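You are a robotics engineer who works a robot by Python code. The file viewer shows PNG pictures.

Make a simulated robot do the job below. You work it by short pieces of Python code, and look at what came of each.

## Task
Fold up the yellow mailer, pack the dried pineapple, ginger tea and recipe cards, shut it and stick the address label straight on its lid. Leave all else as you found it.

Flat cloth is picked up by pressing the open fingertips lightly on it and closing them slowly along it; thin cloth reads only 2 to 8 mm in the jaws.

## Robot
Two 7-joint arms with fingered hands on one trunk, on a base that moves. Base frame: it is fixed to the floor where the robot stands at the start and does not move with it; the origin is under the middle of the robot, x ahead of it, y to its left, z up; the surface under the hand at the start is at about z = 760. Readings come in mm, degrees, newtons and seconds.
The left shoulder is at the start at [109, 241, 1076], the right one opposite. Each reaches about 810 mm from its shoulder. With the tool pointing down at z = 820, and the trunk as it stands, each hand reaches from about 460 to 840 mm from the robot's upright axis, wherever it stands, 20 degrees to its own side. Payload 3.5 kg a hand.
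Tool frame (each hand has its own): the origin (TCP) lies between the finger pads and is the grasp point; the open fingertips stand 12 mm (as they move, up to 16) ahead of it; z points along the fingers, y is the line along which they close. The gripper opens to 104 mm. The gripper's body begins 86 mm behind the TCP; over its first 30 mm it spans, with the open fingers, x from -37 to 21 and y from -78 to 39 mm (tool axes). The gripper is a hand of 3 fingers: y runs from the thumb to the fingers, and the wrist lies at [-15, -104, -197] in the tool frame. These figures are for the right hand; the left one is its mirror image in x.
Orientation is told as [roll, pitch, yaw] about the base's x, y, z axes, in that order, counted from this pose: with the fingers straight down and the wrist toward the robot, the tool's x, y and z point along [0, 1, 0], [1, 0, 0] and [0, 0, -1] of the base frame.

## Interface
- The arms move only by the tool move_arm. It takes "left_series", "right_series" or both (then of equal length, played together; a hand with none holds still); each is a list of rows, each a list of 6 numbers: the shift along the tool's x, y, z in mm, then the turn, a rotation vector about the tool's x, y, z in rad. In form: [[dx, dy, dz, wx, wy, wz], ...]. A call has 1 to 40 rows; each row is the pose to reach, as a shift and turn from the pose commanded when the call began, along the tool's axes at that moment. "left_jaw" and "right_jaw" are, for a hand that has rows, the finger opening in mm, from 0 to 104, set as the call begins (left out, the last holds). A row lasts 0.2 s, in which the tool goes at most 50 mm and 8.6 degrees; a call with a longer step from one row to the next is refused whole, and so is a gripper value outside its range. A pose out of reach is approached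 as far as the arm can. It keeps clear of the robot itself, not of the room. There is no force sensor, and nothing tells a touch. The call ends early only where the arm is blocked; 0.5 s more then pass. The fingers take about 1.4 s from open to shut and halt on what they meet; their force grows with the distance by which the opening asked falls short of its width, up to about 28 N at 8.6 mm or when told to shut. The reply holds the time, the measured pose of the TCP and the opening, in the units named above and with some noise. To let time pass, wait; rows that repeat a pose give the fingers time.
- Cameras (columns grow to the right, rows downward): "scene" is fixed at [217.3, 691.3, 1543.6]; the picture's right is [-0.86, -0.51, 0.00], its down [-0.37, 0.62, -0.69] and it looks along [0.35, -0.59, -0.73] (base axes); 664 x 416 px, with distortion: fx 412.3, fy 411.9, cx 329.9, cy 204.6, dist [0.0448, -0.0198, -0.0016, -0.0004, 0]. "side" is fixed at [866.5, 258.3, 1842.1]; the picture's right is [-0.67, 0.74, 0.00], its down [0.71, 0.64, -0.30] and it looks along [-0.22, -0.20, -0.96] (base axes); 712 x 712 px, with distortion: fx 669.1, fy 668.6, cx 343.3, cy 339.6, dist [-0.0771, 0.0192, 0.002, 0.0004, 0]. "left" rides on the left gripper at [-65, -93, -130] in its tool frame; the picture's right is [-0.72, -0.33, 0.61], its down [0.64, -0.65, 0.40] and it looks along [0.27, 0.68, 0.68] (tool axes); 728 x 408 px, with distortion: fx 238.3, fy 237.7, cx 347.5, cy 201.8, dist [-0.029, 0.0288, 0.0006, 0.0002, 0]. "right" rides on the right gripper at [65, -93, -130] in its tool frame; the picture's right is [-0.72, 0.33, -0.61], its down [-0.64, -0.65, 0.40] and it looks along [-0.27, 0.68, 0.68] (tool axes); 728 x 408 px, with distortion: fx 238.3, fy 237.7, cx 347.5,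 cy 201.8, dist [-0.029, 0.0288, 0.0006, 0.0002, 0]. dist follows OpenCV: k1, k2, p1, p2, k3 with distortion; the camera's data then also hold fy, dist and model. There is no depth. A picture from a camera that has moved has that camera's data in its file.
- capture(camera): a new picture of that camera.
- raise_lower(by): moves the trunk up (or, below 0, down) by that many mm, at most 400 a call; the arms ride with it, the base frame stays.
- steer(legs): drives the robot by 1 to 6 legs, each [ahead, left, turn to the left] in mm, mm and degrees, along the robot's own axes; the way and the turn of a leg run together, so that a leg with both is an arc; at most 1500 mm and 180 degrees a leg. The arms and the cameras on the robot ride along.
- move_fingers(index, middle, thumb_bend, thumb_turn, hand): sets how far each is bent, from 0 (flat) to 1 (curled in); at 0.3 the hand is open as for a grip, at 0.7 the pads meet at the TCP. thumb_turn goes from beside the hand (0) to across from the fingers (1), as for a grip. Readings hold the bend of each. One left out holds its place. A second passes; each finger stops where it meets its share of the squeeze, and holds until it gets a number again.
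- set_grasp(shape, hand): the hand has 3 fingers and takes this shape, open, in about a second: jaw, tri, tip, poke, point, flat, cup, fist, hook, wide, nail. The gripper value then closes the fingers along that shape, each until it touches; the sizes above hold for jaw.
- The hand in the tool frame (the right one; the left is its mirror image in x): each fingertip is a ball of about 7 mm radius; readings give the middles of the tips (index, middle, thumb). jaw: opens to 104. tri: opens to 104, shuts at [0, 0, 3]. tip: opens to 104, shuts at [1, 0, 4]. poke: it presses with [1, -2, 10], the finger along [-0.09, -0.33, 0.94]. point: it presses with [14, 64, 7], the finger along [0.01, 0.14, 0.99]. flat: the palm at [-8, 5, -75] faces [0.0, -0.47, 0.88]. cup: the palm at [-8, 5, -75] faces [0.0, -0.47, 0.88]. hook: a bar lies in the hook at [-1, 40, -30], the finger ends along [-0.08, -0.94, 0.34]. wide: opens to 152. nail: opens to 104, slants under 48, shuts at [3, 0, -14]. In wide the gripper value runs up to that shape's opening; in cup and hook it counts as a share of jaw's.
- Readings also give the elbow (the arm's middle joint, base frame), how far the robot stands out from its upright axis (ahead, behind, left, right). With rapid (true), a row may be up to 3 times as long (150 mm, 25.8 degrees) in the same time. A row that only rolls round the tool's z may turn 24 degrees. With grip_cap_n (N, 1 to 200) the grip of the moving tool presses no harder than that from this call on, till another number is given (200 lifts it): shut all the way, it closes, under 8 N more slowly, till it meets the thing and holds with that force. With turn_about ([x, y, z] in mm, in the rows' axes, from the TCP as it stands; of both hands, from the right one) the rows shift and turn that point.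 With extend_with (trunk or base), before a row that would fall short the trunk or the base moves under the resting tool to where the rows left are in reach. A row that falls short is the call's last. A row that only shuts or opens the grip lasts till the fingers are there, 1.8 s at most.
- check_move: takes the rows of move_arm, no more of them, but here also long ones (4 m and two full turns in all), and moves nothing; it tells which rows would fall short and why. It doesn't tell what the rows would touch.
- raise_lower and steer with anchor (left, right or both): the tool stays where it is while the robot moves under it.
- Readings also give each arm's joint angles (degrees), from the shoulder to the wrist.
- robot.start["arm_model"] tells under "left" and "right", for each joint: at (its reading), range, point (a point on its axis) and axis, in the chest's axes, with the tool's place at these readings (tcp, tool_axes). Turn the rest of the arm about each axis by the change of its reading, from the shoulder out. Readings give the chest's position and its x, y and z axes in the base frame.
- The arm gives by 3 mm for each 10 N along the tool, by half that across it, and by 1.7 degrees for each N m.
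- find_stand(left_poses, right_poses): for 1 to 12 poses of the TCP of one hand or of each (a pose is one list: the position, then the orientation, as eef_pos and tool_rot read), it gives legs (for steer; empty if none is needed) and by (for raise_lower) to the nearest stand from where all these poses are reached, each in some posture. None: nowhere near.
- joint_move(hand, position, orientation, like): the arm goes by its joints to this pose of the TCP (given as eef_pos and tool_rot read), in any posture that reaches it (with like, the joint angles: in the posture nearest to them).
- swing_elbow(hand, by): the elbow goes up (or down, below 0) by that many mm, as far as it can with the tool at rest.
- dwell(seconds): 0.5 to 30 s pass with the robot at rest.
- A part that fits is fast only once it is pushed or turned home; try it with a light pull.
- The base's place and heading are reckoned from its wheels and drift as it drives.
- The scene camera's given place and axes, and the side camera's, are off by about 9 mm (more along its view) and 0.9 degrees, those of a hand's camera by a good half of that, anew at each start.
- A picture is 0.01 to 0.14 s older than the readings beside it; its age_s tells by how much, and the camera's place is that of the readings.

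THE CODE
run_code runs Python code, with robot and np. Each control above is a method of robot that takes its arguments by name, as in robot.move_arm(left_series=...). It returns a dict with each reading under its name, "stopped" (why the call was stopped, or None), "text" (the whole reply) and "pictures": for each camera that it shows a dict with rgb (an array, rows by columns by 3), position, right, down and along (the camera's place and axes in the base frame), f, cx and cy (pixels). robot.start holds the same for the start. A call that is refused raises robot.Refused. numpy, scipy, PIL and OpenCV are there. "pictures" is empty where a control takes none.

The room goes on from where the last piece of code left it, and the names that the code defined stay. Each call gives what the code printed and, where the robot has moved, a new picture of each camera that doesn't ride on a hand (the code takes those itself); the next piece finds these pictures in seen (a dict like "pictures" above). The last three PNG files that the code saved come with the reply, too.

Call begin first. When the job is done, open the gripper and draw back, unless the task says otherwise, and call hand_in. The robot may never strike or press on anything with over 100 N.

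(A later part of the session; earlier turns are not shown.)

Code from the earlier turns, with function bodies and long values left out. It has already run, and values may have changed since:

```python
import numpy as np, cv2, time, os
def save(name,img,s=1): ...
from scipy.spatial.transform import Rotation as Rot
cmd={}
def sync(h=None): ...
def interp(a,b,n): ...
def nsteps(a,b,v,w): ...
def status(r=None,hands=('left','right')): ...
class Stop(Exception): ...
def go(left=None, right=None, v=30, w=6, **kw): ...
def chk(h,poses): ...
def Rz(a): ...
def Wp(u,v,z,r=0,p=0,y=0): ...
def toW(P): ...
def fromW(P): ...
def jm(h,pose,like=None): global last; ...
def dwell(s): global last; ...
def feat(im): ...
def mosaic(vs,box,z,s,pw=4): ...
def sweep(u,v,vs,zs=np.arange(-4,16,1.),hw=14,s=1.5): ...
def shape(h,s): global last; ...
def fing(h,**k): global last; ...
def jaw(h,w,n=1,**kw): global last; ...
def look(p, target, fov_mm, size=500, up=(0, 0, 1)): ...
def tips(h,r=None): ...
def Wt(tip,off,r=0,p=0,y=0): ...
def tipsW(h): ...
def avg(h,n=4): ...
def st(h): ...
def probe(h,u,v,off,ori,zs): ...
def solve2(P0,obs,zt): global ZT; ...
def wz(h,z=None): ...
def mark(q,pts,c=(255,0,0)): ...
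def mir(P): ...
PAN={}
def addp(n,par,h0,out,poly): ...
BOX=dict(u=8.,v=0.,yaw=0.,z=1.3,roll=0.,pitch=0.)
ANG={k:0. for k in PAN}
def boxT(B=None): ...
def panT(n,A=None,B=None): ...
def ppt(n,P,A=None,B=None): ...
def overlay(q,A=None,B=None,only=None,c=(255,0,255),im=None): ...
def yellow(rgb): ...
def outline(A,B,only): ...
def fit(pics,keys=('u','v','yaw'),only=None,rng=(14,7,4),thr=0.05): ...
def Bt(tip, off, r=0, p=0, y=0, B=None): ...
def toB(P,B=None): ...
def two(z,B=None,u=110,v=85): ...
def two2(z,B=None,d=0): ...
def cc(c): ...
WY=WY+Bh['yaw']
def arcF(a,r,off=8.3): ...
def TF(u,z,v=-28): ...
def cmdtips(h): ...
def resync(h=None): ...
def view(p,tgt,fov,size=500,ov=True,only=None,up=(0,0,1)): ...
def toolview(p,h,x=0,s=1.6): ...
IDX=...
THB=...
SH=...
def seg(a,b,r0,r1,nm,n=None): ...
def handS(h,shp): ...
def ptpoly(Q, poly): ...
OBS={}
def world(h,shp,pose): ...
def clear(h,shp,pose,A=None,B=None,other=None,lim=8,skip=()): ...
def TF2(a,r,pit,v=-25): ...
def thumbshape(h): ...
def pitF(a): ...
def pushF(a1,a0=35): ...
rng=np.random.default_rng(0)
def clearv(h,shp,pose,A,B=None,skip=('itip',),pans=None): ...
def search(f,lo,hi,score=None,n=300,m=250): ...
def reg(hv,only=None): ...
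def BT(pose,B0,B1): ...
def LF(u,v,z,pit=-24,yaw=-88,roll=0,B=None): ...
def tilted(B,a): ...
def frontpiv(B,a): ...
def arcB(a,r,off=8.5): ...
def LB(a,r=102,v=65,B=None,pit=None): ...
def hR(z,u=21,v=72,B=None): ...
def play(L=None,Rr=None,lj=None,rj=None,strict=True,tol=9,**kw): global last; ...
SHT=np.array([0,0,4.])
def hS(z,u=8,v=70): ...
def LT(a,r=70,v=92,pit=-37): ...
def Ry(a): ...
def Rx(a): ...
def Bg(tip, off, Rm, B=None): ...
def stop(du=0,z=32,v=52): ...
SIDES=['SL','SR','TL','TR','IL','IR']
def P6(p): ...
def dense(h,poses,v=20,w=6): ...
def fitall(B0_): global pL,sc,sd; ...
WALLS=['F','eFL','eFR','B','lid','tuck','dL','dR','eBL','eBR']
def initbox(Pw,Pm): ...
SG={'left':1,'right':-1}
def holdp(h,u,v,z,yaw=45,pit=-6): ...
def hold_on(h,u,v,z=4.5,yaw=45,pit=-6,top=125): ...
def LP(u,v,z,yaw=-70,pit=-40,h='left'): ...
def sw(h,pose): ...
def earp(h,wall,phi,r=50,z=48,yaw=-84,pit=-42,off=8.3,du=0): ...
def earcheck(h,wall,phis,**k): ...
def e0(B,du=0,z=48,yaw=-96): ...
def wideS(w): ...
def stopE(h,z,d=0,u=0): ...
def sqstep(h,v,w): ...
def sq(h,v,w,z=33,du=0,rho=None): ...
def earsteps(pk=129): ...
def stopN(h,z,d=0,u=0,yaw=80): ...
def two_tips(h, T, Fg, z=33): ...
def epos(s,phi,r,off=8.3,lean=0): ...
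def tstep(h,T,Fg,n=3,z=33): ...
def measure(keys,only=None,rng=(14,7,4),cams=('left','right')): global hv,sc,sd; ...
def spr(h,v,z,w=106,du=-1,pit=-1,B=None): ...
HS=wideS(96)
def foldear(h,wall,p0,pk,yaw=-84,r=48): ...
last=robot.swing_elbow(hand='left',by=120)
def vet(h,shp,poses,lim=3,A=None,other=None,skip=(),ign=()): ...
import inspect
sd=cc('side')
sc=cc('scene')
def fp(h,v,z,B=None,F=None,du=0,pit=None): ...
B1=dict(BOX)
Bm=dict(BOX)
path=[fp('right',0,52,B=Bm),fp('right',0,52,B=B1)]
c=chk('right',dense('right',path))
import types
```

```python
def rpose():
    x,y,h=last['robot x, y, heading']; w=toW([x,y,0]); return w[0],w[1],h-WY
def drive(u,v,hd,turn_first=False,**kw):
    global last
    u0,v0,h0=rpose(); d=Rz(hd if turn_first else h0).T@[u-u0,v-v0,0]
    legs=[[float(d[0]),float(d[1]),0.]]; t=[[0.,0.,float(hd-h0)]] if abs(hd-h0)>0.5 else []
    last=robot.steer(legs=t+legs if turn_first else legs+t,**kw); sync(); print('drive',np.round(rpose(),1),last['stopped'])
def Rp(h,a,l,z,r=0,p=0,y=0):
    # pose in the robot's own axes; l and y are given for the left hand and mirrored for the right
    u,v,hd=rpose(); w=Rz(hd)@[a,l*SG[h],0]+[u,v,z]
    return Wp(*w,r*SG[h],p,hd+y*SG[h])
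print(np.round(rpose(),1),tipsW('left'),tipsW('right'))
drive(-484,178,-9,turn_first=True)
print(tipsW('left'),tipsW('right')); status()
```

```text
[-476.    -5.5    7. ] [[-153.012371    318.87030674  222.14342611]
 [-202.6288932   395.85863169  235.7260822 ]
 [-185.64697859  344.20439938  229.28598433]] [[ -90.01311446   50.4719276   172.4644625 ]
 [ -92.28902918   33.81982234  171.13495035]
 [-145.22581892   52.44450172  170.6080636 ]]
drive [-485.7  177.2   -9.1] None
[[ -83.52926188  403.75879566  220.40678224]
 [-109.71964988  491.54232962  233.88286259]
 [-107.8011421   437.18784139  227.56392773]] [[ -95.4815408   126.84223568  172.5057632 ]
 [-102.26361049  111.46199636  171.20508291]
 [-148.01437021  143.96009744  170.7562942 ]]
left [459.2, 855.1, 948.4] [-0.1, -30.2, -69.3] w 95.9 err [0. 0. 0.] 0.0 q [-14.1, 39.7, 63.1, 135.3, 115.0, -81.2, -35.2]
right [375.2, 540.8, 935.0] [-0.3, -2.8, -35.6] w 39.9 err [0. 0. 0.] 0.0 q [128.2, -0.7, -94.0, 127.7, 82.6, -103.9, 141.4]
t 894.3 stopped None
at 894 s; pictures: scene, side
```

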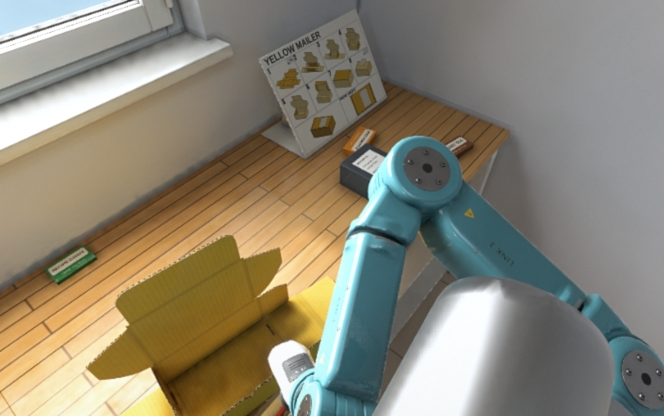

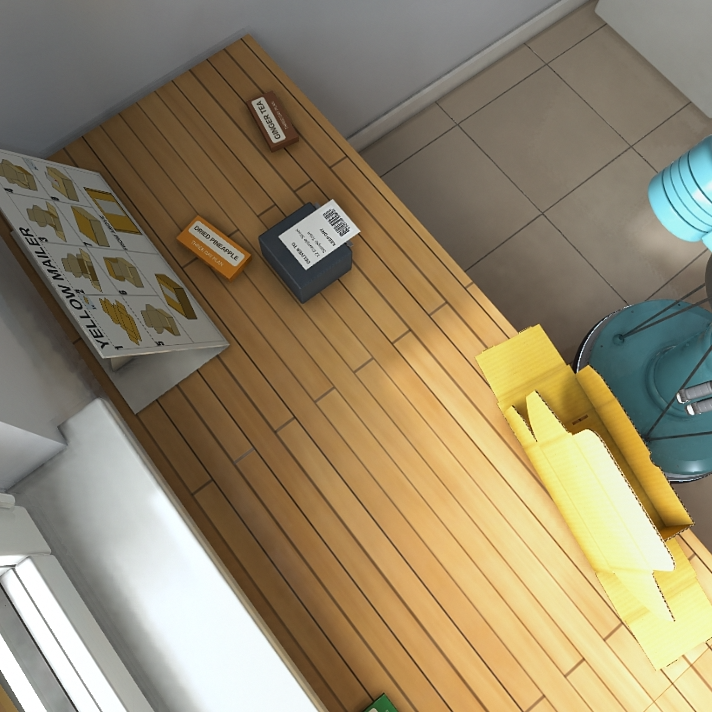

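```python
shape('right','point')
q1=LP(-120,330,220,-50,-30,'right')
c=chk('right',dense('right',[q1])); print(c[:300])
go(right=q1,v=35,w=7); status()
```

```text
right hand would fall short: row 3, 4, 5, 6, 7, 8, 9, 10, 11, 12, 13, 14, 15, 16, 17, 18 (row 3: joint 4 at its end (1 is at the shoulder); short by 6.0 mm and 1.0 degrees; another posture of the arm reaches the last pose; with extend_with the robot looks for a place from which the rows are in reach
NOTE: right hand out of reach, approached as far as the arm can: row 2 (row 2: joint 4 at its end (1 is at the shoulder); short by 11.0 mm and 2.0 degrees) {'right hand out of reach, approached as far as the arm can': 'row 2 (row 2: joint 4 at its end (1 is at the shoulder); short by 11.0 mm and 2.0 degrees)'}
OFF right 292.2 59.9 cmd diff 252.9
Traceback (most recent call last):
  File "code109", line 4, in <module>
    go(right=q1,v=35,w=7); status()
    ~~^^^^^^^^^^^^^^^^^^^
  File "code3", line 57, in go
    return play(L or None,Rr or None,**kw)
  File "code50", line 26, in play
    if strict: raise Stop(last['stopped'] or 'fell short')
               ^^^^^^^^^^^^^^^^^^^^^^^^^^^^^^^^^^^^^^^^^^^
Stop: fell short
at 897 s; pictures: scene, side
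```

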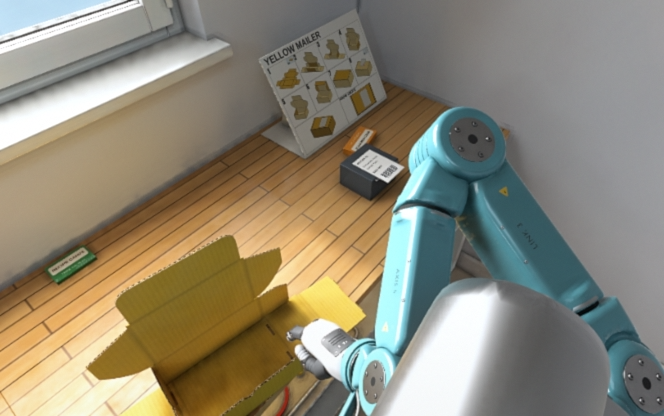

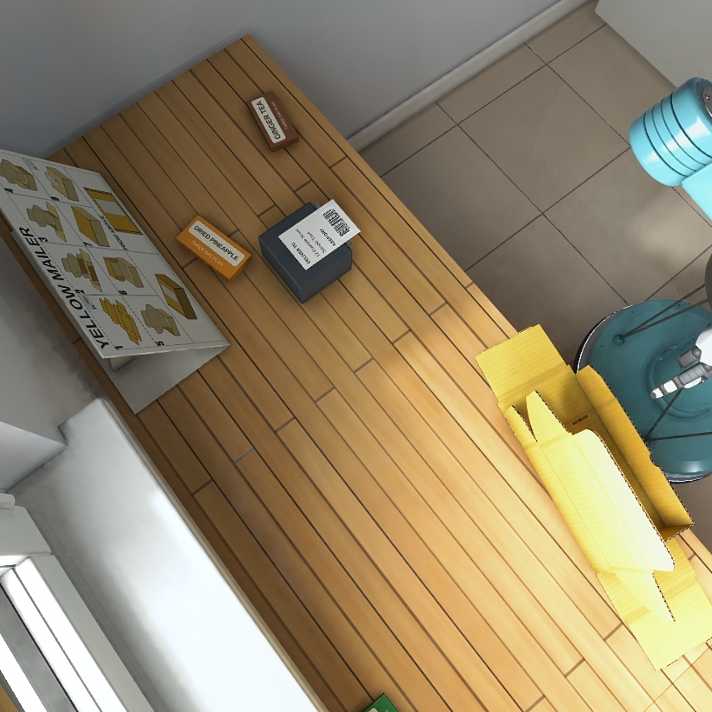

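```python
from scipy.spatial.transform import Slerp
def pathcost(h,shp,start,poses,A=None,other=None,lim=14):
    L=[];a=start
    for b in poses: L+=interp(a,b,max(2,nsteps(a,b,30,8))); a=b
    s=np.array([sw(h,q) for q in L]); s0=sw(h,start); s1=sw(h,poses[-1])
    pen=np.maximum(0,min(285,s0,s1)-s).max()+np.maximum(0,s-max(555,s0,s1)).max()
    if pen>0: return 1000+pen*10+len(L),None
    cl=[min(list(clear(h,shp,q,A,other=other,lim=lim).values())+[lim]) for q in L]
    need=np.minimum(lim,np.minimum(cl[0]+np.arange(len(L))*3,cl[-1]+np.arange(len(L))[::-1]*3))
    pen=np.maximum(0,need-np.array(cl)).max()
    return pen*30+len(L),min(cl)
def plan(h,shp,goal,A=None,other=None,n=120,lim=14):
    s=cmd[h]; c0,cl=pathcost(h,shp,s,[goal],A,other,lim); res=[(c0,[goal],cl)]
    if c0>nsteps(s,goal,30,8)+3:
        for i in range(n):
            m_=interp(s,goal,20)[rng.integers(5,15)]
            via=(m_[0]+rng.normal(size=3)*rng.choice([30,70,110]),Rot.from_rotvec(rng.normal(size=3)*rng.choice([0.03,0.2])).as_matrix()@m_[1])
            c,cl=pathcost(h,shp,s,[via,goal],A,other,lim); res.append((c,[via,goal],cl))
    res.sort(key=lambda t:t[0])
    for c,p,cl in res[:5]:
        L=dense(h,p); L2=L if len(L)<=40 else [L[int(round(i))] for i in np.linspace(0,len(L)-1,40)]
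        t=chk(h,L2)
        if t.startswith('every') and cl is not None and c<len(L)*2+100: print('plan',h,len(p),'legs, cost',round(c),'min clear',cl); return p
        print('  no:',round(c),cl,t[:200])
    raise Stop('no plan')
def fly(h,shp,goal,v=35,**kw): go(**{h:plan(h,shp,goal,**kw)},v=v,w=7)
q1=LP(-60,330,220,-50,-30,'right'); print(sw('right',q1),sw('right',cmd['right']))
fly('right','point',q1,lim=25); status()
```

```text
327 235
plan right 2 legs, cost 15 min clear 25
left [459.1, 855.5, 948.5] [-0.1, -30.2, -69.3] w 95.9 err [ 1.2  0.7 -0.6] 0.1 q [-14.1, 39.6, 62.9, 135.3, 114.9, -81.2, -35.4]
right [317.7, 194.9, 948.2] [0.3, -30.1, 30.0] w 0.0 err [-1.9 -0.8 -0.8] 0.3 q [127.1, 108.6, -110.6, 122.8, 133.9, -44.0, -54.8]
t 901.1 stopped None
at 901 s; pictures: scene, side
```

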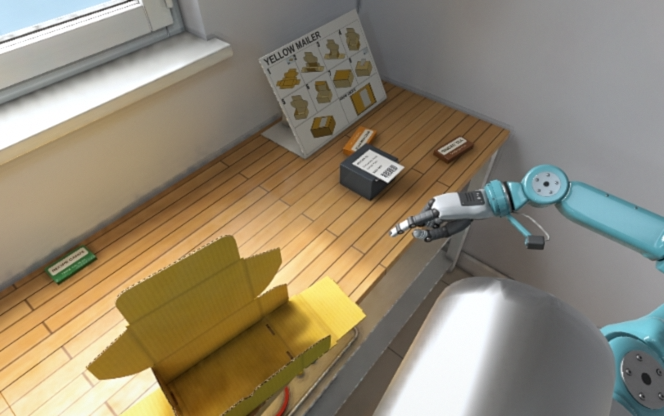

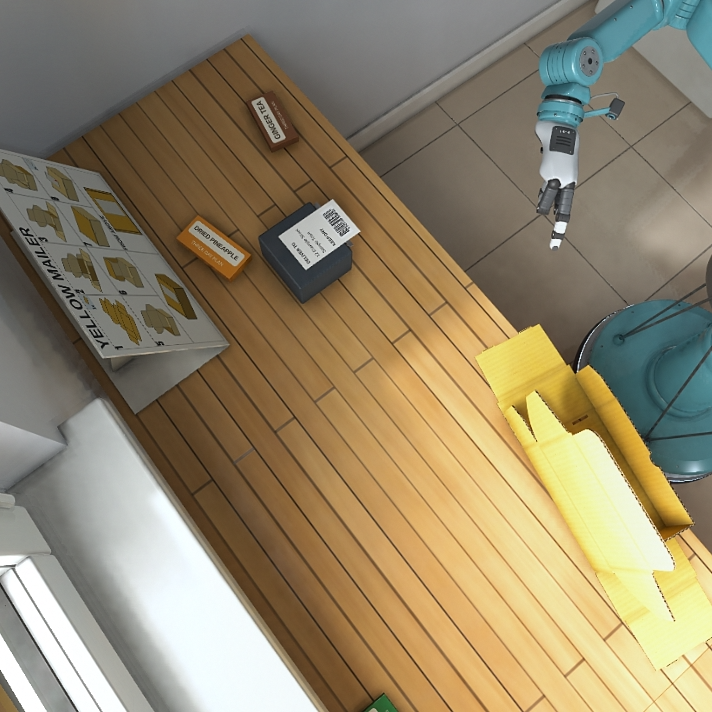

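```python
jm('right',LP(-80,340,240,-50,-30,'right'),like=[9,47,19,120,106,-66,-46]); status()
fly('right','point',LP(-40,270,150,-65,-35,'right'),lim=25)
shape('left','jaw'); dwell(1); shape('left','wide'); jaw('left',60); dwell(2); st('left'); st('right')
fly('left',wideS(60),spr('left',-10,165,du=-45),lim=25,other=('point',cmd['right']))
status()
hv=[cc('left'),cc('right')]; reg(hv,only=SIDES)
measure(('u','v','yaw','F','B','lid'))
tg=np.array([BOX['u'],BOX['v'],60])
save('a.png',np.hstack([view(sd,tg,700,600,up=Rz(WY)@[1,0,0]),view(sc,tg,500,600)]))
save('b.png',np.hstack([view(hv[0],tg,420,600),view(hv[1],tg,420,600)]))
```

```text
left [459.1, 855.4, 948.4] [-0.1, -30.2, -69.3] w 95.9 err [ 1.2  0.6 -0.7] 0.1 q [-14.1, 39.5, 62.8, 135.2, 114.8, -81.3, -35.4]
right [296.6, 192.8, 969.0] [-0.1, -30.3, 30.1] w 0.0 err [-0.8 -0.2  0. ] 0.3 q [-19.4, 60.5, 54.4, 124.0, 119.5, -63.0, -40.2]
t 905.9 stopped None
plan right 1 legs, cost 5 min clear 25
left tips [[-87.7, 424.9, 203.2], [-72.7, 435.0, 203.5], [-116.6, 483.8, 166.3]] err [ 1.1  1.  -0.6] 0.1 loc [[-6.5, 37.1, 4.6], [11.6, 36.6, 3.9], [-0.3, -37.9, 3.6]] w 60.6
right tips [[-52.6, -113.0, 150.5], [-82.9, -201.1, 157.6], [-79.3, -145.8, 154.3]] err [-1.4  1.1  0.1] 0.4 loc [[14.1, 63.0, 0.1], [-10.5, -6.6, -57.2], [17.7, 30.6, -27.2]] w 0.0
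plan left 2 legs, cost 16 min clear 25
left [482.7, 531.8, 929.3] [-0.2, -1.0, -19.7] w 60.6 err [1.  1.1 1.3] 0.2 q [97.9, 20.8, -74.9, 124.7, 53.3, -109.2, 92.1]
right [371.6, 239.8, 874.2] [0.1, -34.9, 44.9] w 0.0 err [-0.7  1.3 -0.2] 0.2 q [7.4, 68.7, 2.8, 110.5, 132.0, -51.0, -69.6]
t 918.6 stopped None
fit {'u': 28.8, 'v': 147.2, 'yaw': -10.2} n [79] med px 0.49
fit {'u': 28.4, 'v': 149.7, 'yaw': -9.7} n [43, 66] med px 0.71
drift [0.  2.5 0. ] yaw 0.44
fit {'u': 29.1, 'v': 149.9, 'yaw': -9.9} n [82, 46] med px 0.51
fit {'u': 25.5, 'v': 151.3, 'yaw': -9.5, 'F': 88.7, 'B': 87.6, 'lid': 2.6} n [46, 139, 105, 123] med px 0.69
at 919 s; pictures: scene, side, a.png, b.png
```

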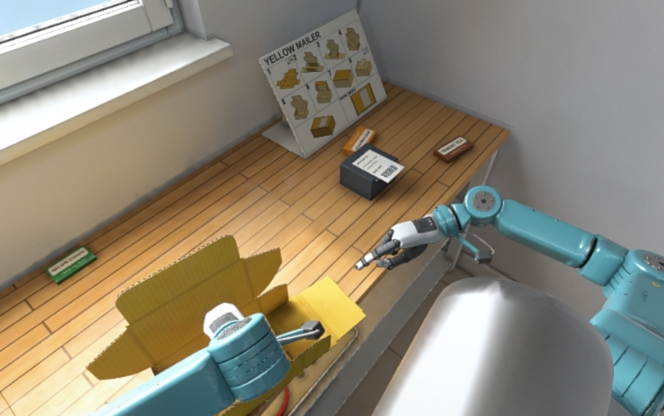

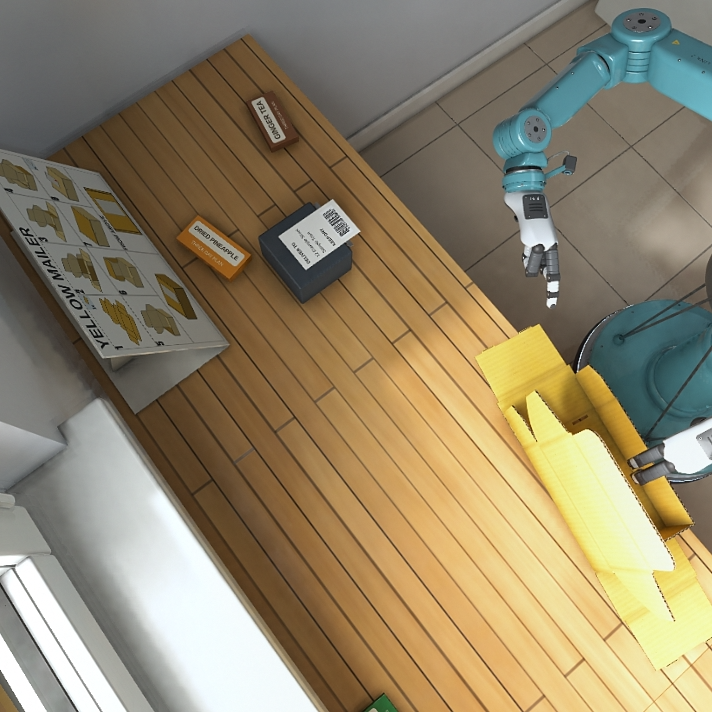

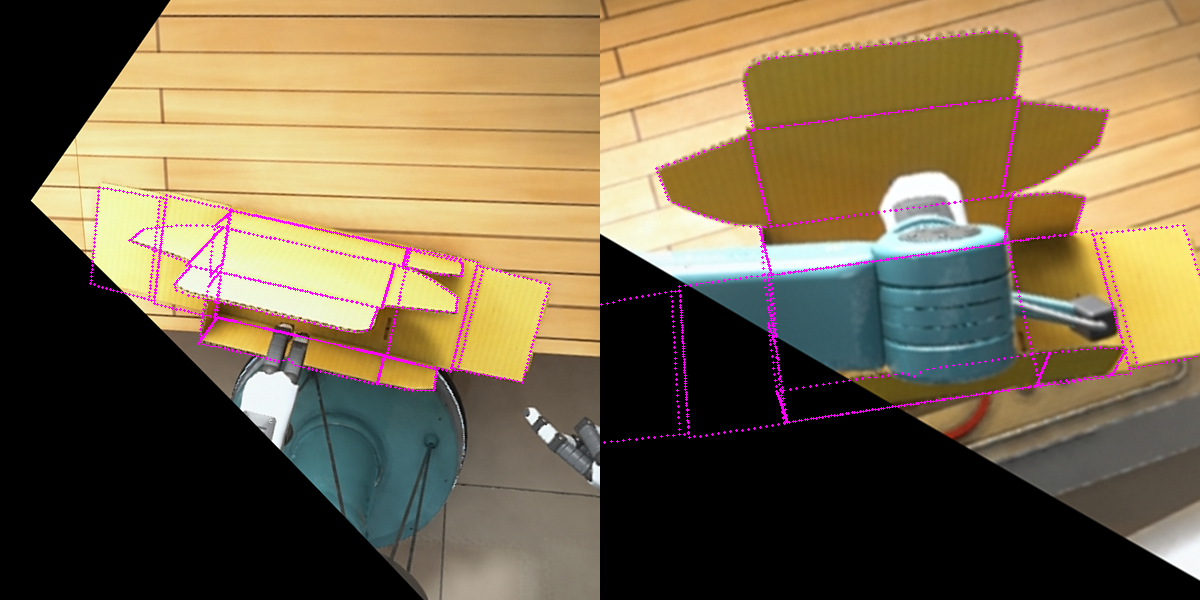

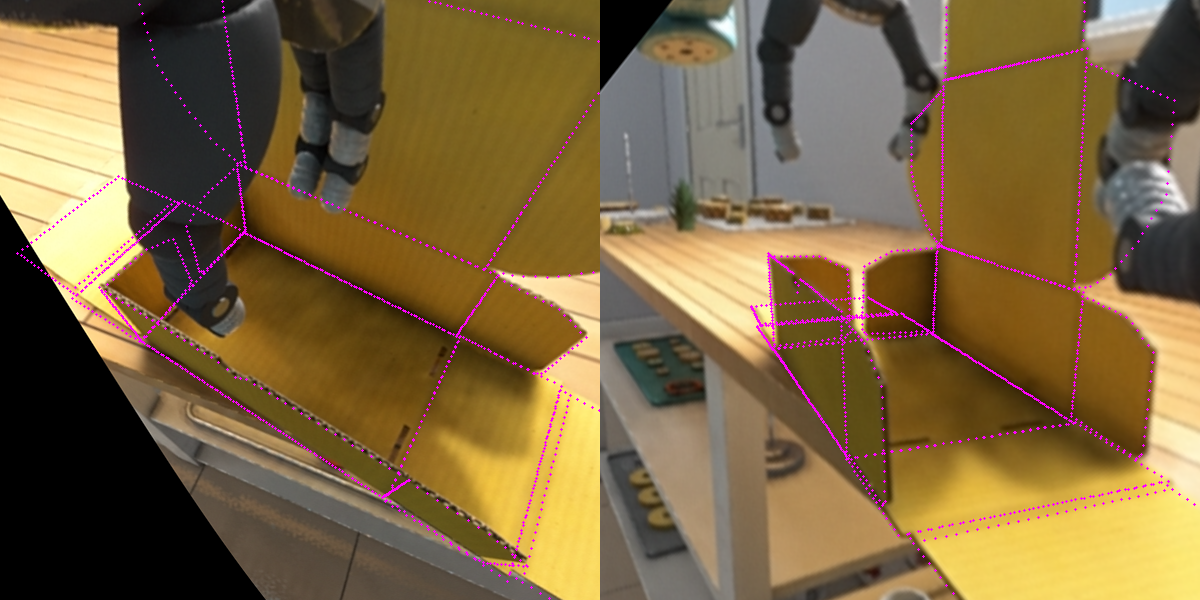

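```python
BOX.update(u=28.5,v=150,yaw=-9.8); fit([sd,sc]+hv,keys=('F','B','lid'),only=WALLS,rng=(8,4))
def spread_on(h,v,du=-2.0,w=94):
    path=[spr(h,v,135,du=-28),spr(h,v,105,du=-14),spr(h,v,60,du=-6),spr(h,v,14,du=du)]
    if not vet(h,wideS(60),path,ign=('base','bench')): raise Stop('hold path')
    go(**{h:path},v=18); jaw(h,w); dwell(1.2)
    go(**{h:spr(h,v,4.5,du=du)},v=4); st(h)
def spread_off(h,v,du=-2.0):
    go(**{h:spr(h,v,14,du=du)},v=6); jaw(h,60); dwell(1.5)
    path=[spr(h,v,60,du=-6),spr(h,v,105,du=-14),spr(h,v,150,du=-32)]
    if not vet(h,wideS(60),path,ign=('base','bench')): raise Stop('off path')
    go(**{h:path},v=20)
spread_on('left',-38)
print(np.round(toB(fromW(tipsW('left')[0])),1),np.round(toB(fromW(tipsW('left')[2])),1))
measure(('F','B','lid'))
tg=np.array([BOX['u'],BOX['v'],60])
save('b.png',np.hstack([view(hv[0],tg,420,600),view(hv[1],tg,420,600)]))
```

```text
fit {'F': 86.7, 'B': 88.3, 'lid': 2.5} n [54, 134, 109, 116] med px 0.84
left 11 rows {} OK
left tips [[73.3, 97.8, 10.2], [76.2, 115.1, 10.7], [-33.4, 122.5, 9.5]] err [1.1 0.2 5.9] 0.5 loc [[-6.5, 53.9, 4.5], [11.1, 53.9, 4.0], [0.3, -55.4, 2.5]] w 94.5
[ 53.  -43.8  10.2] [-56.3 -37.6   9.5]
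fit {'u': 28.9, 'v': 149.6, 'yaw': -10.0} n [75, 8] med px 0.47
fit {'F': 87.2, 'B': 89.4, 'lid': 1.1} n [52, 122, 29, 129] med px 0.61
at 924 s; pictures: scene, side, b.png
```

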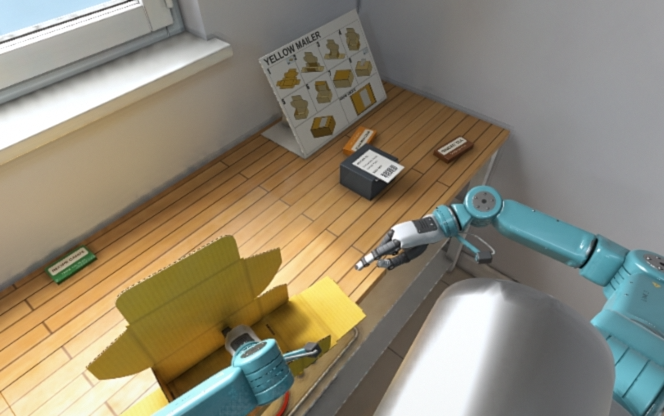

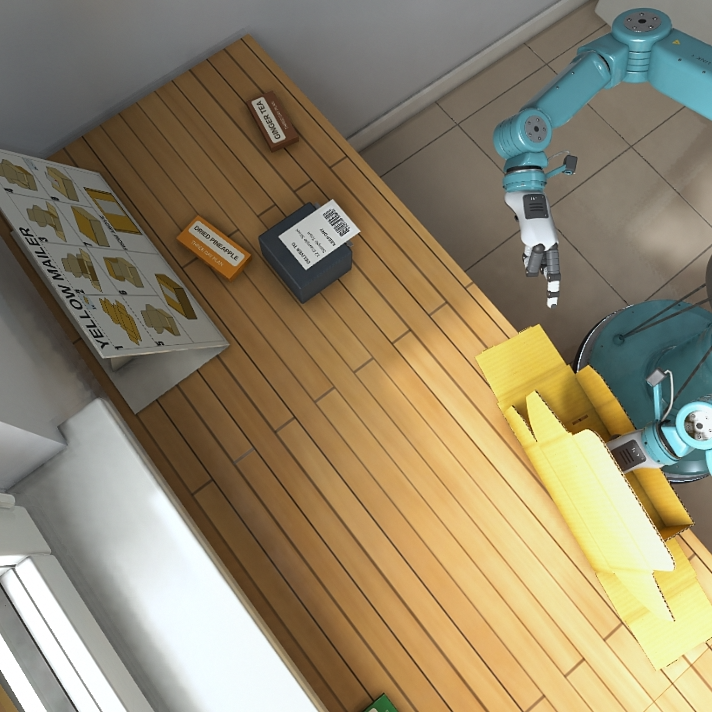

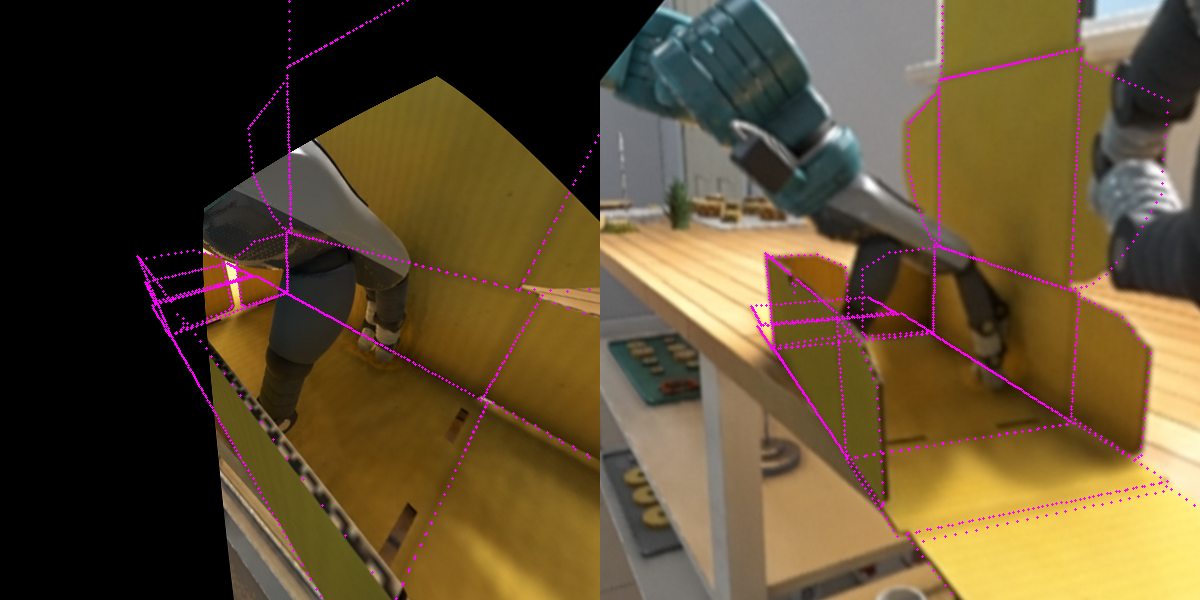

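```python
h='right'
path=[LP(0,215,95,-80,-40,h),LP(45,205,70,-80,-42,h),LP(94,197,50,-82,-42,h),LP(95,158,46,-84,-42,h)]
print([sw(h,q) for q in path])
ok=vet(h,'point',path,other=(HS,cmd['left']),lim=12,ign=('eBR',))
print([{k:v for k,v in clear(h,'point',q,lim=60).items() if k.startswith('disp')} for q in path])
print([{k:v for k,v in clear(h,'point',q,lim=6).items()} for q in dense(h,path)])
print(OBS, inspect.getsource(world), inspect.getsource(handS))
```

```text
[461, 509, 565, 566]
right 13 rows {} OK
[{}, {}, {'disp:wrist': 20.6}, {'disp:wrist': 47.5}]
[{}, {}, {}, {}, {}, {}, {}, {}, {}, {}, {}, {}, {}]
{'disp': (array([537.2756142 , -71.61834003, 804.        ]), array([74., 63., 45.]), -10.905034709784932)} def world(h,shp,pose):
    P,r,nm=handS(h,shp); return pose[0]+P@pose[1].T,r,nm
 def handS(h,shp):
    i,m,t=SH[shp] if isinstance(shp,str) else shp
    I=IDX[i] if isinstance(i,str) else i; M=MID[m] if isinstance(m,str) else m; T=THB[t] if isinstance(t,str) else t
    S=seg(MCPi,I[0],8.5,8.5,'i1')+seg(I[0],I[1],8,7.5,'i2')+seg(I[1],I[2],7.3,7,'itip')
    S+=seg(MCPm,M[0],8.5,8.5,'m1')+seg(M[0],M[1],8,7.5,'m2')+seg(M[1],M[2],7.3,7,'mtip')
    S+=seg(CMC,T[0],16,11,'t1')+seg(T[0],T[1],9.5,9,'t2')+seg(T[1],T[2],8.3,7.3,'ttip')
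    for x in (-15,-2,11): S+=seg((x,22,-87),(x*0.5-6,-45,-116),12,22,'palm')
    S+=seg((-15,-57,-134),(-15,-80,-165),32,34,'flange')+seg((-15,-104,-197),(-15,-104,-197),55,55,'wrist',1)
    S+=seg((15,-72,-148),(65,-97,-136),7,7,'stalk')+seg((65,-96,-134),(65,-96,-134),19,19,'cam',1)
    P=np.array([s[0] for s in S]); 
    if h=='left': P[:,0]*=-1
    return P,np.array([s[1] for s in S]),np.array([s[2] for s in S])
at 924 s; pictures: scene, side
```

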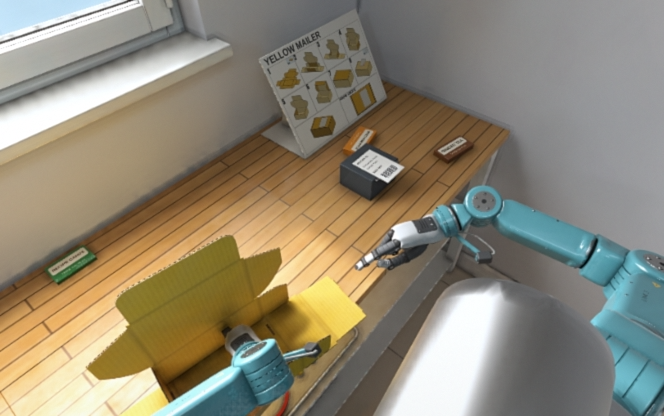

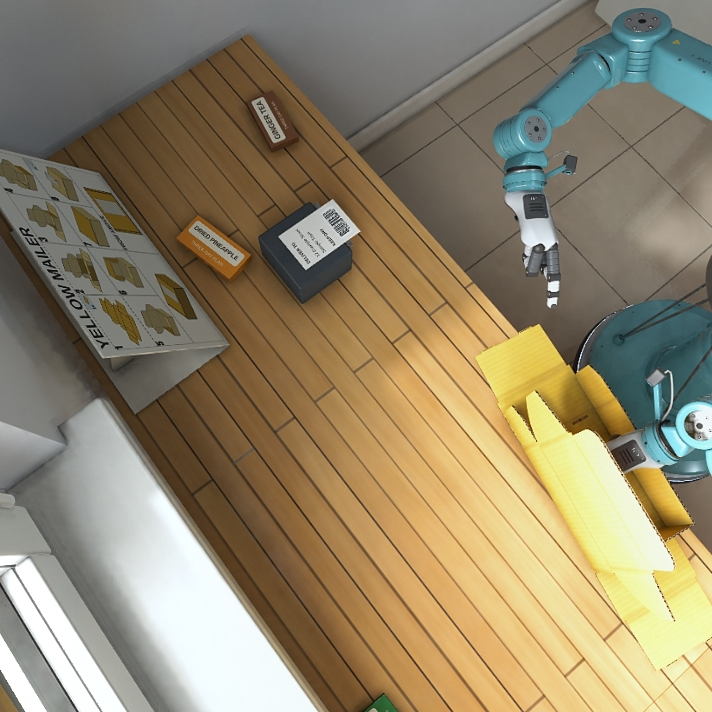

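```python
path=[LP(0,215,95,-72,-40,h),LP(45,205,70,-70,-40,h),LP(97,197,50,-70,-40,h),LP(100,160,46,-78,-42,h)]
print([{k:v for k,v in clear(h,'point',q,lim=60).items() if k.startswith('disp')} for q in path])
ok=vet(h,'point',path,other=(HS,cmd['left']),lim=6)
if ok:
    go(right=path,v=18); st(h)
    foldear(h,'B',0,124,yaw=-82)
    ANG['eBR']=88; i2=cc('left'); sd=cc('side')
    save('b.png',np.hstack([view(i2,toW(ppt('base',[[30,-108,40]])[0]),260,500), view(sd,toW(ppt('base',[[30,-108,40]])[0]),260,500,up=Rz(WY)@[1,0,0])]))
```

```text
[{}, {}, {}, {'disp:wrist': 57.7}]
right 14 rows {} OK
right tips [[100.6, -25.3, 45.6], [89.3, -118.0, 41.8], [81.2, -63.1, 44.2]] err [ 0.9 -0.7 -0.9] 0.3 loc [[14.1, 63.0, 0.1], [-10.5, -6.6, -57.2], [17.7, 30.6, -27.2]] w 0.0
{'eBR:itip': 0.3} {}
left tips [[72.9, 97.8, 10.5], [75.8, 115.2, 11.0], [-32.9, 121.7, 9.5]] err [0.7 0.2 6.2] 0.5 loc [[-6.5, 53.9, 4.5], [11.1, 53.9, 4.0], [-0.4, -54.4, 2.9]] w 92.5
fit {'u': 28.5, 'v': 150.0, 'yaw': -10.1} n [65] med px 0.49
fit {'eBR': 117.3} n [0, 11] med px 0.54
fit {'u': 28.5, 'v': 149.7, 'yaw': -10.1} n [67] med px 0.53
at 938 s; pictures: scene, side, a.png, b.png
```

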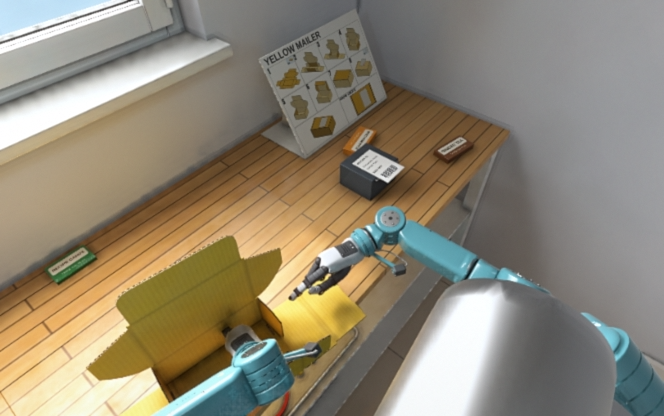

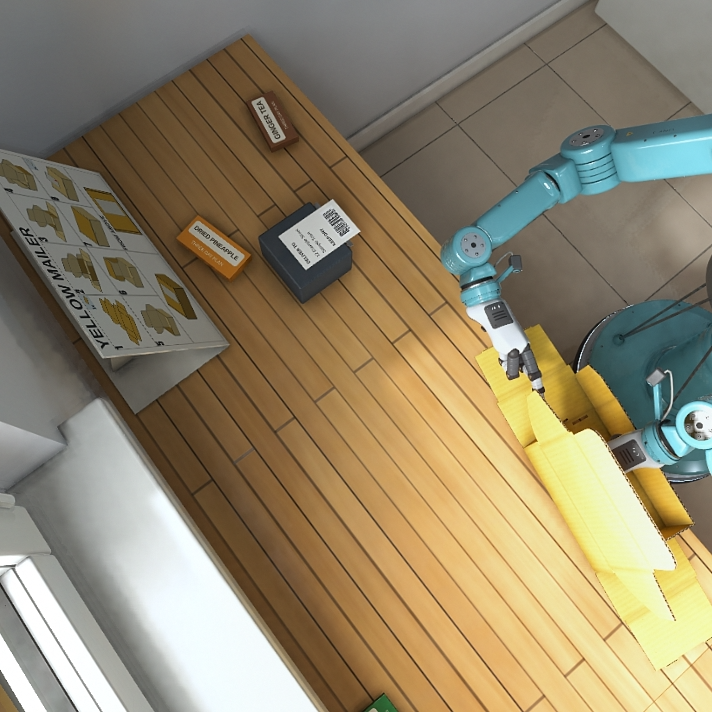

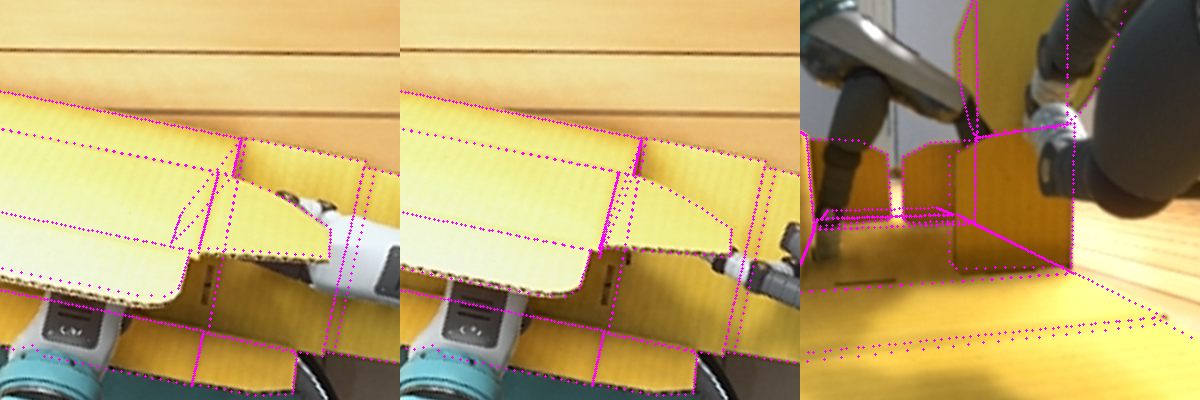

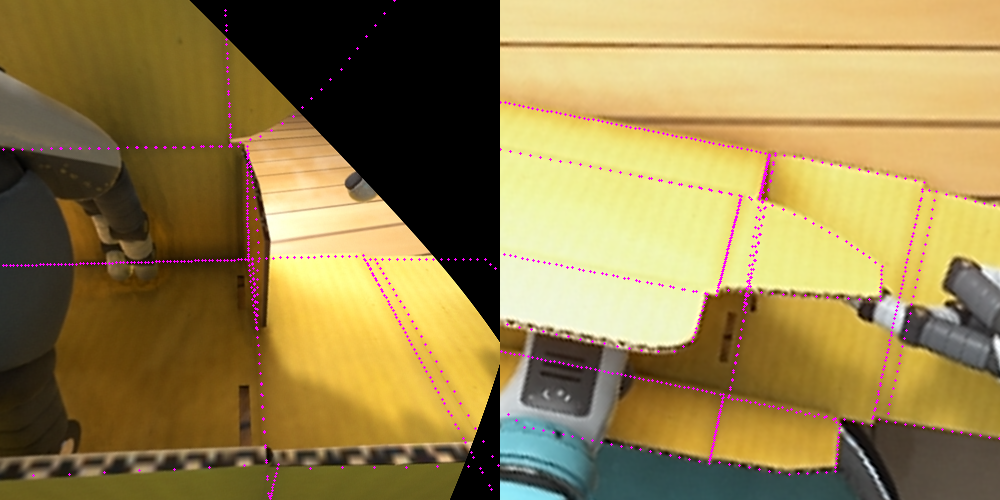

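```python
go(right=[earp(h,'B',76,r=48,z=45,yaw=-82)],v=12)
foldear(h,'B',76,128,yaw=-82); ANG['eBR']=88
i2=cc('left'); b1=view(i2,toW(ppt('base',[[30,-108,40]])[0]),260,500)
path=[LP(0,205,80,-80,-40,h),LP(-60,200,60,-84,-42,h),LP(-100,197,50,-88,-42,h),LP(-100,160,46,-88,-42,h)]
print([sw(h,q) for q in path])
ok=vet(h,'point',path,other=(HS,cmd['left']),lim=6)
if ok:
    go(right=path,v=18); st(h)
    foldear(h,'F',0,125,yaw=-86)
    ANG['eFR']=88; i2=cc('left'); sd=cc('side')
    save('b.png',np.hstack([b1,view(i2,toW(ppt('base',[[-30,-108,40]])[0]),260,500), view(sd,toW(ppt('base',[[-30,-108,40]])[0]),260,500,up=Rz(WY)@[1,0,0])]))
```

```text
{'eBR:itip': 0.3} {}
left tips [[72.8, 97.7, 10.1], [76.1, 114.6, 11.4], [-34.1, 123.0, 9.8]] err [0.6 0.1 5.9] 0.4 loc [[-6.5, 53.9, 4.5], [10.7, 54.4, 3.2], [0.8, -55.7, 2.3]] w 89.8
fit {'u': 28.6, 'v': 149.6, 'yaw': -10.2} n [68] med px 0.56
fit {'eBR': 121.9} n [1, 10] med px 0.36
fit {'u': 28.5, 'v': 149.7, 'yaw': -10.1} n [68] med px 0.54
[462, 440, 427, 418]
right 11 rows {} OK
right tips [[-97.5, 9.2, 46.8], [-93.1, -82.4, 43.3], [-110.5, -29.8, 45.8]] err [0.2 0.2 0.7] 0.4 loc [[13.3, 61.6, -0.5], [-10.5, -6.6, -57.2], [17.7, 30.6, -27.2]] w 96.1
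{'eFR:itip': 1.2} {}
left tips [[73.0, 97.8, 10.4], [76.8, 114.9, 10.8], [-31.8, 120.3, 11.2]] err [0.9 0.3 6.3] 0.3 loc [[-6.5, 53.9, 4.5], [11.0, 54.8, 4.1], [-1.7, -53.2, 1.5]] w 89.2
fit {'u': 29.2, 'v': 149.7, 'yaw': -10.0} n [56] med px 0.27
fit {'eFR': 120.4} n [9, 9] med px 1.13
fit {'u': 29.4, 'v': 149.5, 'yaw': -10.0} n [58] med px 0.27
at 959 s; pictures: scene, side, a.png, b.png
```

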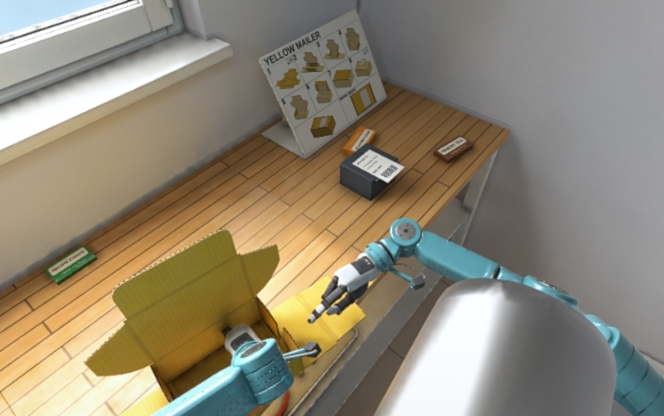

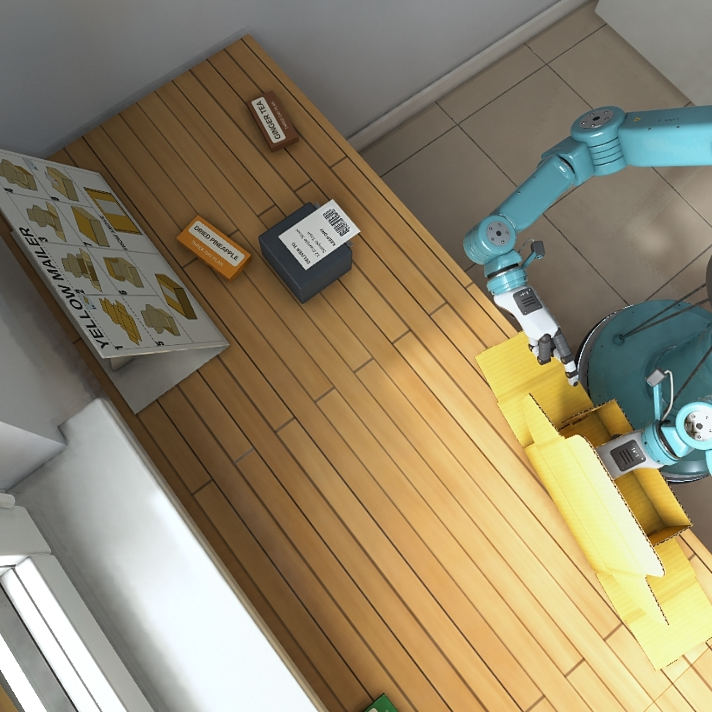

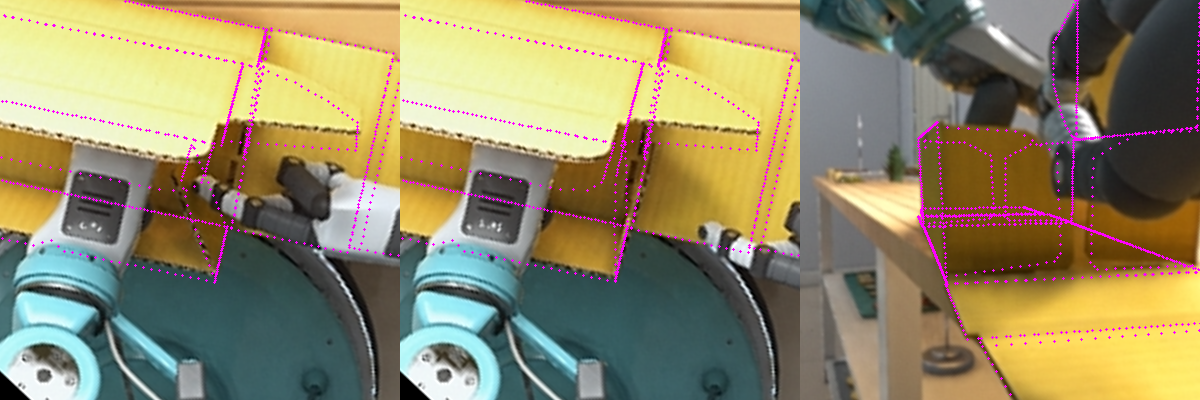

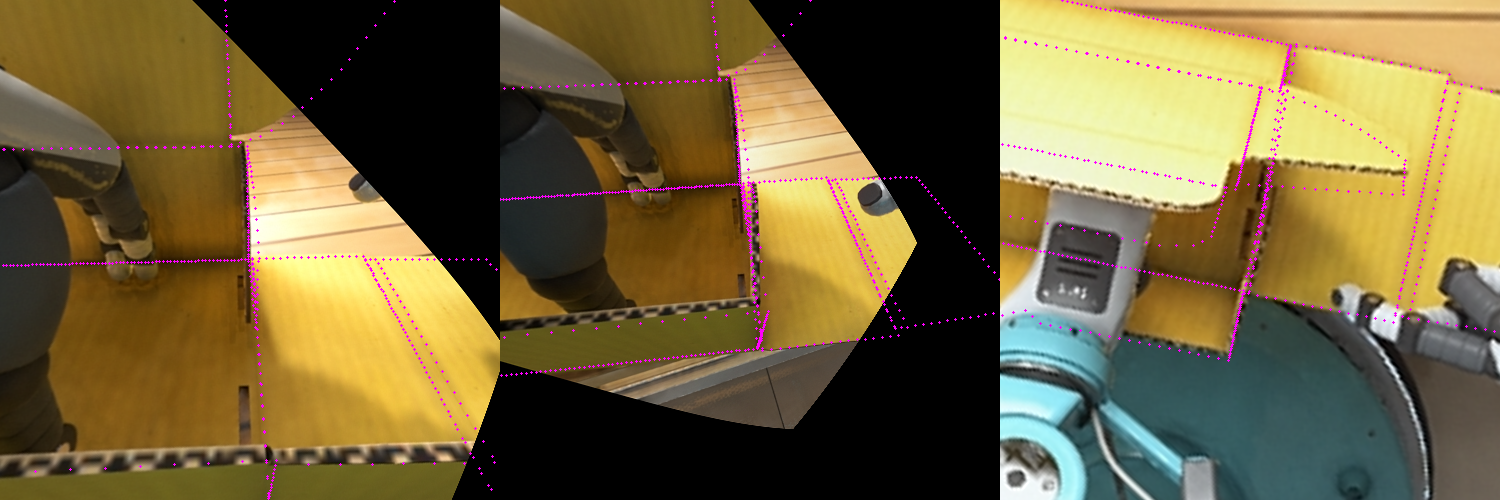

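```python
ANG.update(eBR=91,eFR=88,B=86,F=88.5)
go(left=spr('left',-38,15,du=-2),v=6); go(left=spr('left',45,15,du=-2),v=15); go(left=spr('left',45,4.5,du=-2),v=4); st('left')
measure(('F','B','lid'))
print(IDX,THB,SH)
def touch(h,shp,pose,dirn,A,panels,back=25,gap=0.0):
    # shift the pose along dirn (world) until the hand just touches the panels
    def d(s):
        X,r,nm=world(h,shp,(pose[0]+s*dirn,pose[1])); out=[]
        for n in panels:
            T=panT(n,A); e=ptpoly((X-T[:3,3])@T[:3,:3],PAN[n]['poly'])-r; out.append((e.min(),nm[e.argmin()]))
        return min(out)
    s=-back
    for i in range(60):
        e,who=d(s)
        if e-gap<0.05 or s>back: break
        s+=e-gap
    return (pose[0]+s*dirn,pose[1]),round(s,1),str(who)
def bdir(d): return Rz(WY+BOX['yaw'])@np.array(d,float)
def sidep(h,th,r=66,u=-56,yaw=-45,pit=-58,gap=0):
    f=np.radians(th); S='S'+h[0].upper(); A=dict(ANG); A[S]=th
    q=LP(u,111+r*np.cos(f)+8.3*np.sin(f),1.3+r*np.sin(f)-8.3*np.cos(f),yaw,pit,h)
    q,s,who=touch(h,'point',q,bdir([0,-SG[h]*np.sin(f),np.cos(f)]),A,[S,'T'+S[1],'I'+S[1]],gap=gap)
    return q,s,who,A
for th,u,yaw,pit in [(0,-57,-30,-62),(15,-57,-30,-62),(30,-55,-35,-58),(45,-50,-45,-52),(60,-45,-55,-48),(75,-40,-60,-45),(91,-35,-65,-42)]:
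    q,s,who,A=sidep('right',th,u=u,yaw=yaw,pit=pit)
    print(th,s,who,sw('right',q),np.round(toW(q[0]+q[1]@[-15,-104,-197.])),clear('right','point',q,A,other=(HS,cmd['left']),lim=10))
```

```text
left tips [[88.0, 178.3, 11.1], [90.2, 195.8, 11.6], [-19.2, 204.1, 9.8]] err [ 0.8 -0.1  6.7] 0.5 loc [[-6.5, 53.9, 4.5], [11.1, 53.0, 4.0], [0.3, -56.1, 2.9]] w 94.3
fit {'u': 29.3, 'v': 149.6, 'yaw': -10.0} n [55, 9] med px 0.29
fit {'F': 87.7, 'B': 85.0, 'lid': 3.3} n [46, 96, 23, 62] med px 0.56
{'open': [(7, 47, -36), (6, 55, -11), (6, 58, 3)], 'shut': [(7, 18, -35), (6, 9, -10), (6, 6, 4)], 'poke': [(4, 15, -35), (3, 6, -11), (2, 0.6, 3)], 'point': [(12, 57, -40), (13, 63, -15), (14, 62, 0)], 'flat': [(10, 70, -52), (11, 89, -34), (11, 96, -25)], 'curl': [(6, 18, -34), (5, -3, -41), (5, -6, -57)], 'nail': [(4, 59, -43), (2, 45, -22), (0.5, 30, -14)]} {'open': [(4, -47, -54), (2, -56, -19), (0, -59, 2)], 'shut': [(4, -27, -50), (2, -18, -16), (0, -8, 3)], 'curl': [(6, -47, -53), (6, -22, -26), (6, -3, -41)], 'point': [(12, -16, -51), (15, 11, -26), (18, 31, -27)], 'flat': [(32, 3, -80), (38, 38, -60), (40, 57, -47)], 'nail': [(3, -50, -56), (1, -52, -21), (0.4, -31, -14.4)]} {'jaw': ('open', 'open', 'open'), 'shut': ('shut', 'shut', 'shut'), 'poke': ('poke', 'curl', 'curl'), 'point': ('point', 'curl1', 'point'), 'flat': ('flat', 'flat', 'flat'), 'thumb': ('curl', 'curl', 'nail'), 'nail': ('nail', 'curl', 'nail')}
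0 -10.1 i2 418 [-284. -128.  -71.] {'SR:itip': 1.9, 'SR:i1': 8.4, 'SR:i2': 0.0, 'TR:itip': 4.2, 'TR:i2': 1.9, 'IR:itip': 9.5, 'IR:i2': 5.8, 'bench:itip': 5.7}
15 -7.1 i2 399 [-285. -130.  -51.] {'SR:itip': 1.0, 'SR:i2': 0.0, 'TR:itip': 2.4, 'TR:i2': 1.3, 'IR:itip': 7.5, 'IR:i2': 4.8, 'bench:itip': 6.5}
30 -4.2 i2 371 [-274. -147.  -13.] {'SR:itip': 0.2, 'SR:i2': 0.0, 'TR:itip': 0.8, 'TR:i1': 9.5, 'TR:i2': 0.1, 'IR:itip': 5.4, 'IR:i1': 8.7, 'IR:i2': 2.1}
45 -1.5 i2 354 [-243. -175.   32.] {'SR:itip': 0.2, 'SR:i2': -0.0, 'TR:itip': 0.3, 'TR:i1': 8.3, 'TR:i2': 0.1, 'IR:itip': 3.9, 'IR:i1': 4.7, 'IR:i2': 1.8}
60 -0.0 itip 358 [-203. -194.   63.] {'SR:itip': 0.0, 'SR:i2': 2.0, 'TR:itip': 2.3, 'TR:i2': 2.1, 'IR:itip': 4.9, 'IR:i2': 4.7}
75 0.0 itip 359 [-177. -193.   85.] {'SR:itip': -0.0, 'SR:i2': 5.3, 'TR:itip': 5.2, 'TR:i2': 5.4, 'IR:itip': 8.0, 'IR:i2': 7.8}
91 -0.0 itip 366 [-148. -186.  103.] {'eFR:itip': 0.5, 'eFR:i2': 9.0, 'SR:itip': -0.0, 'SR:i2': 8.6, 'TR:itip': 7.0, 'TR:i2': 8.8}
at 963 s; pictures: scene, side
```

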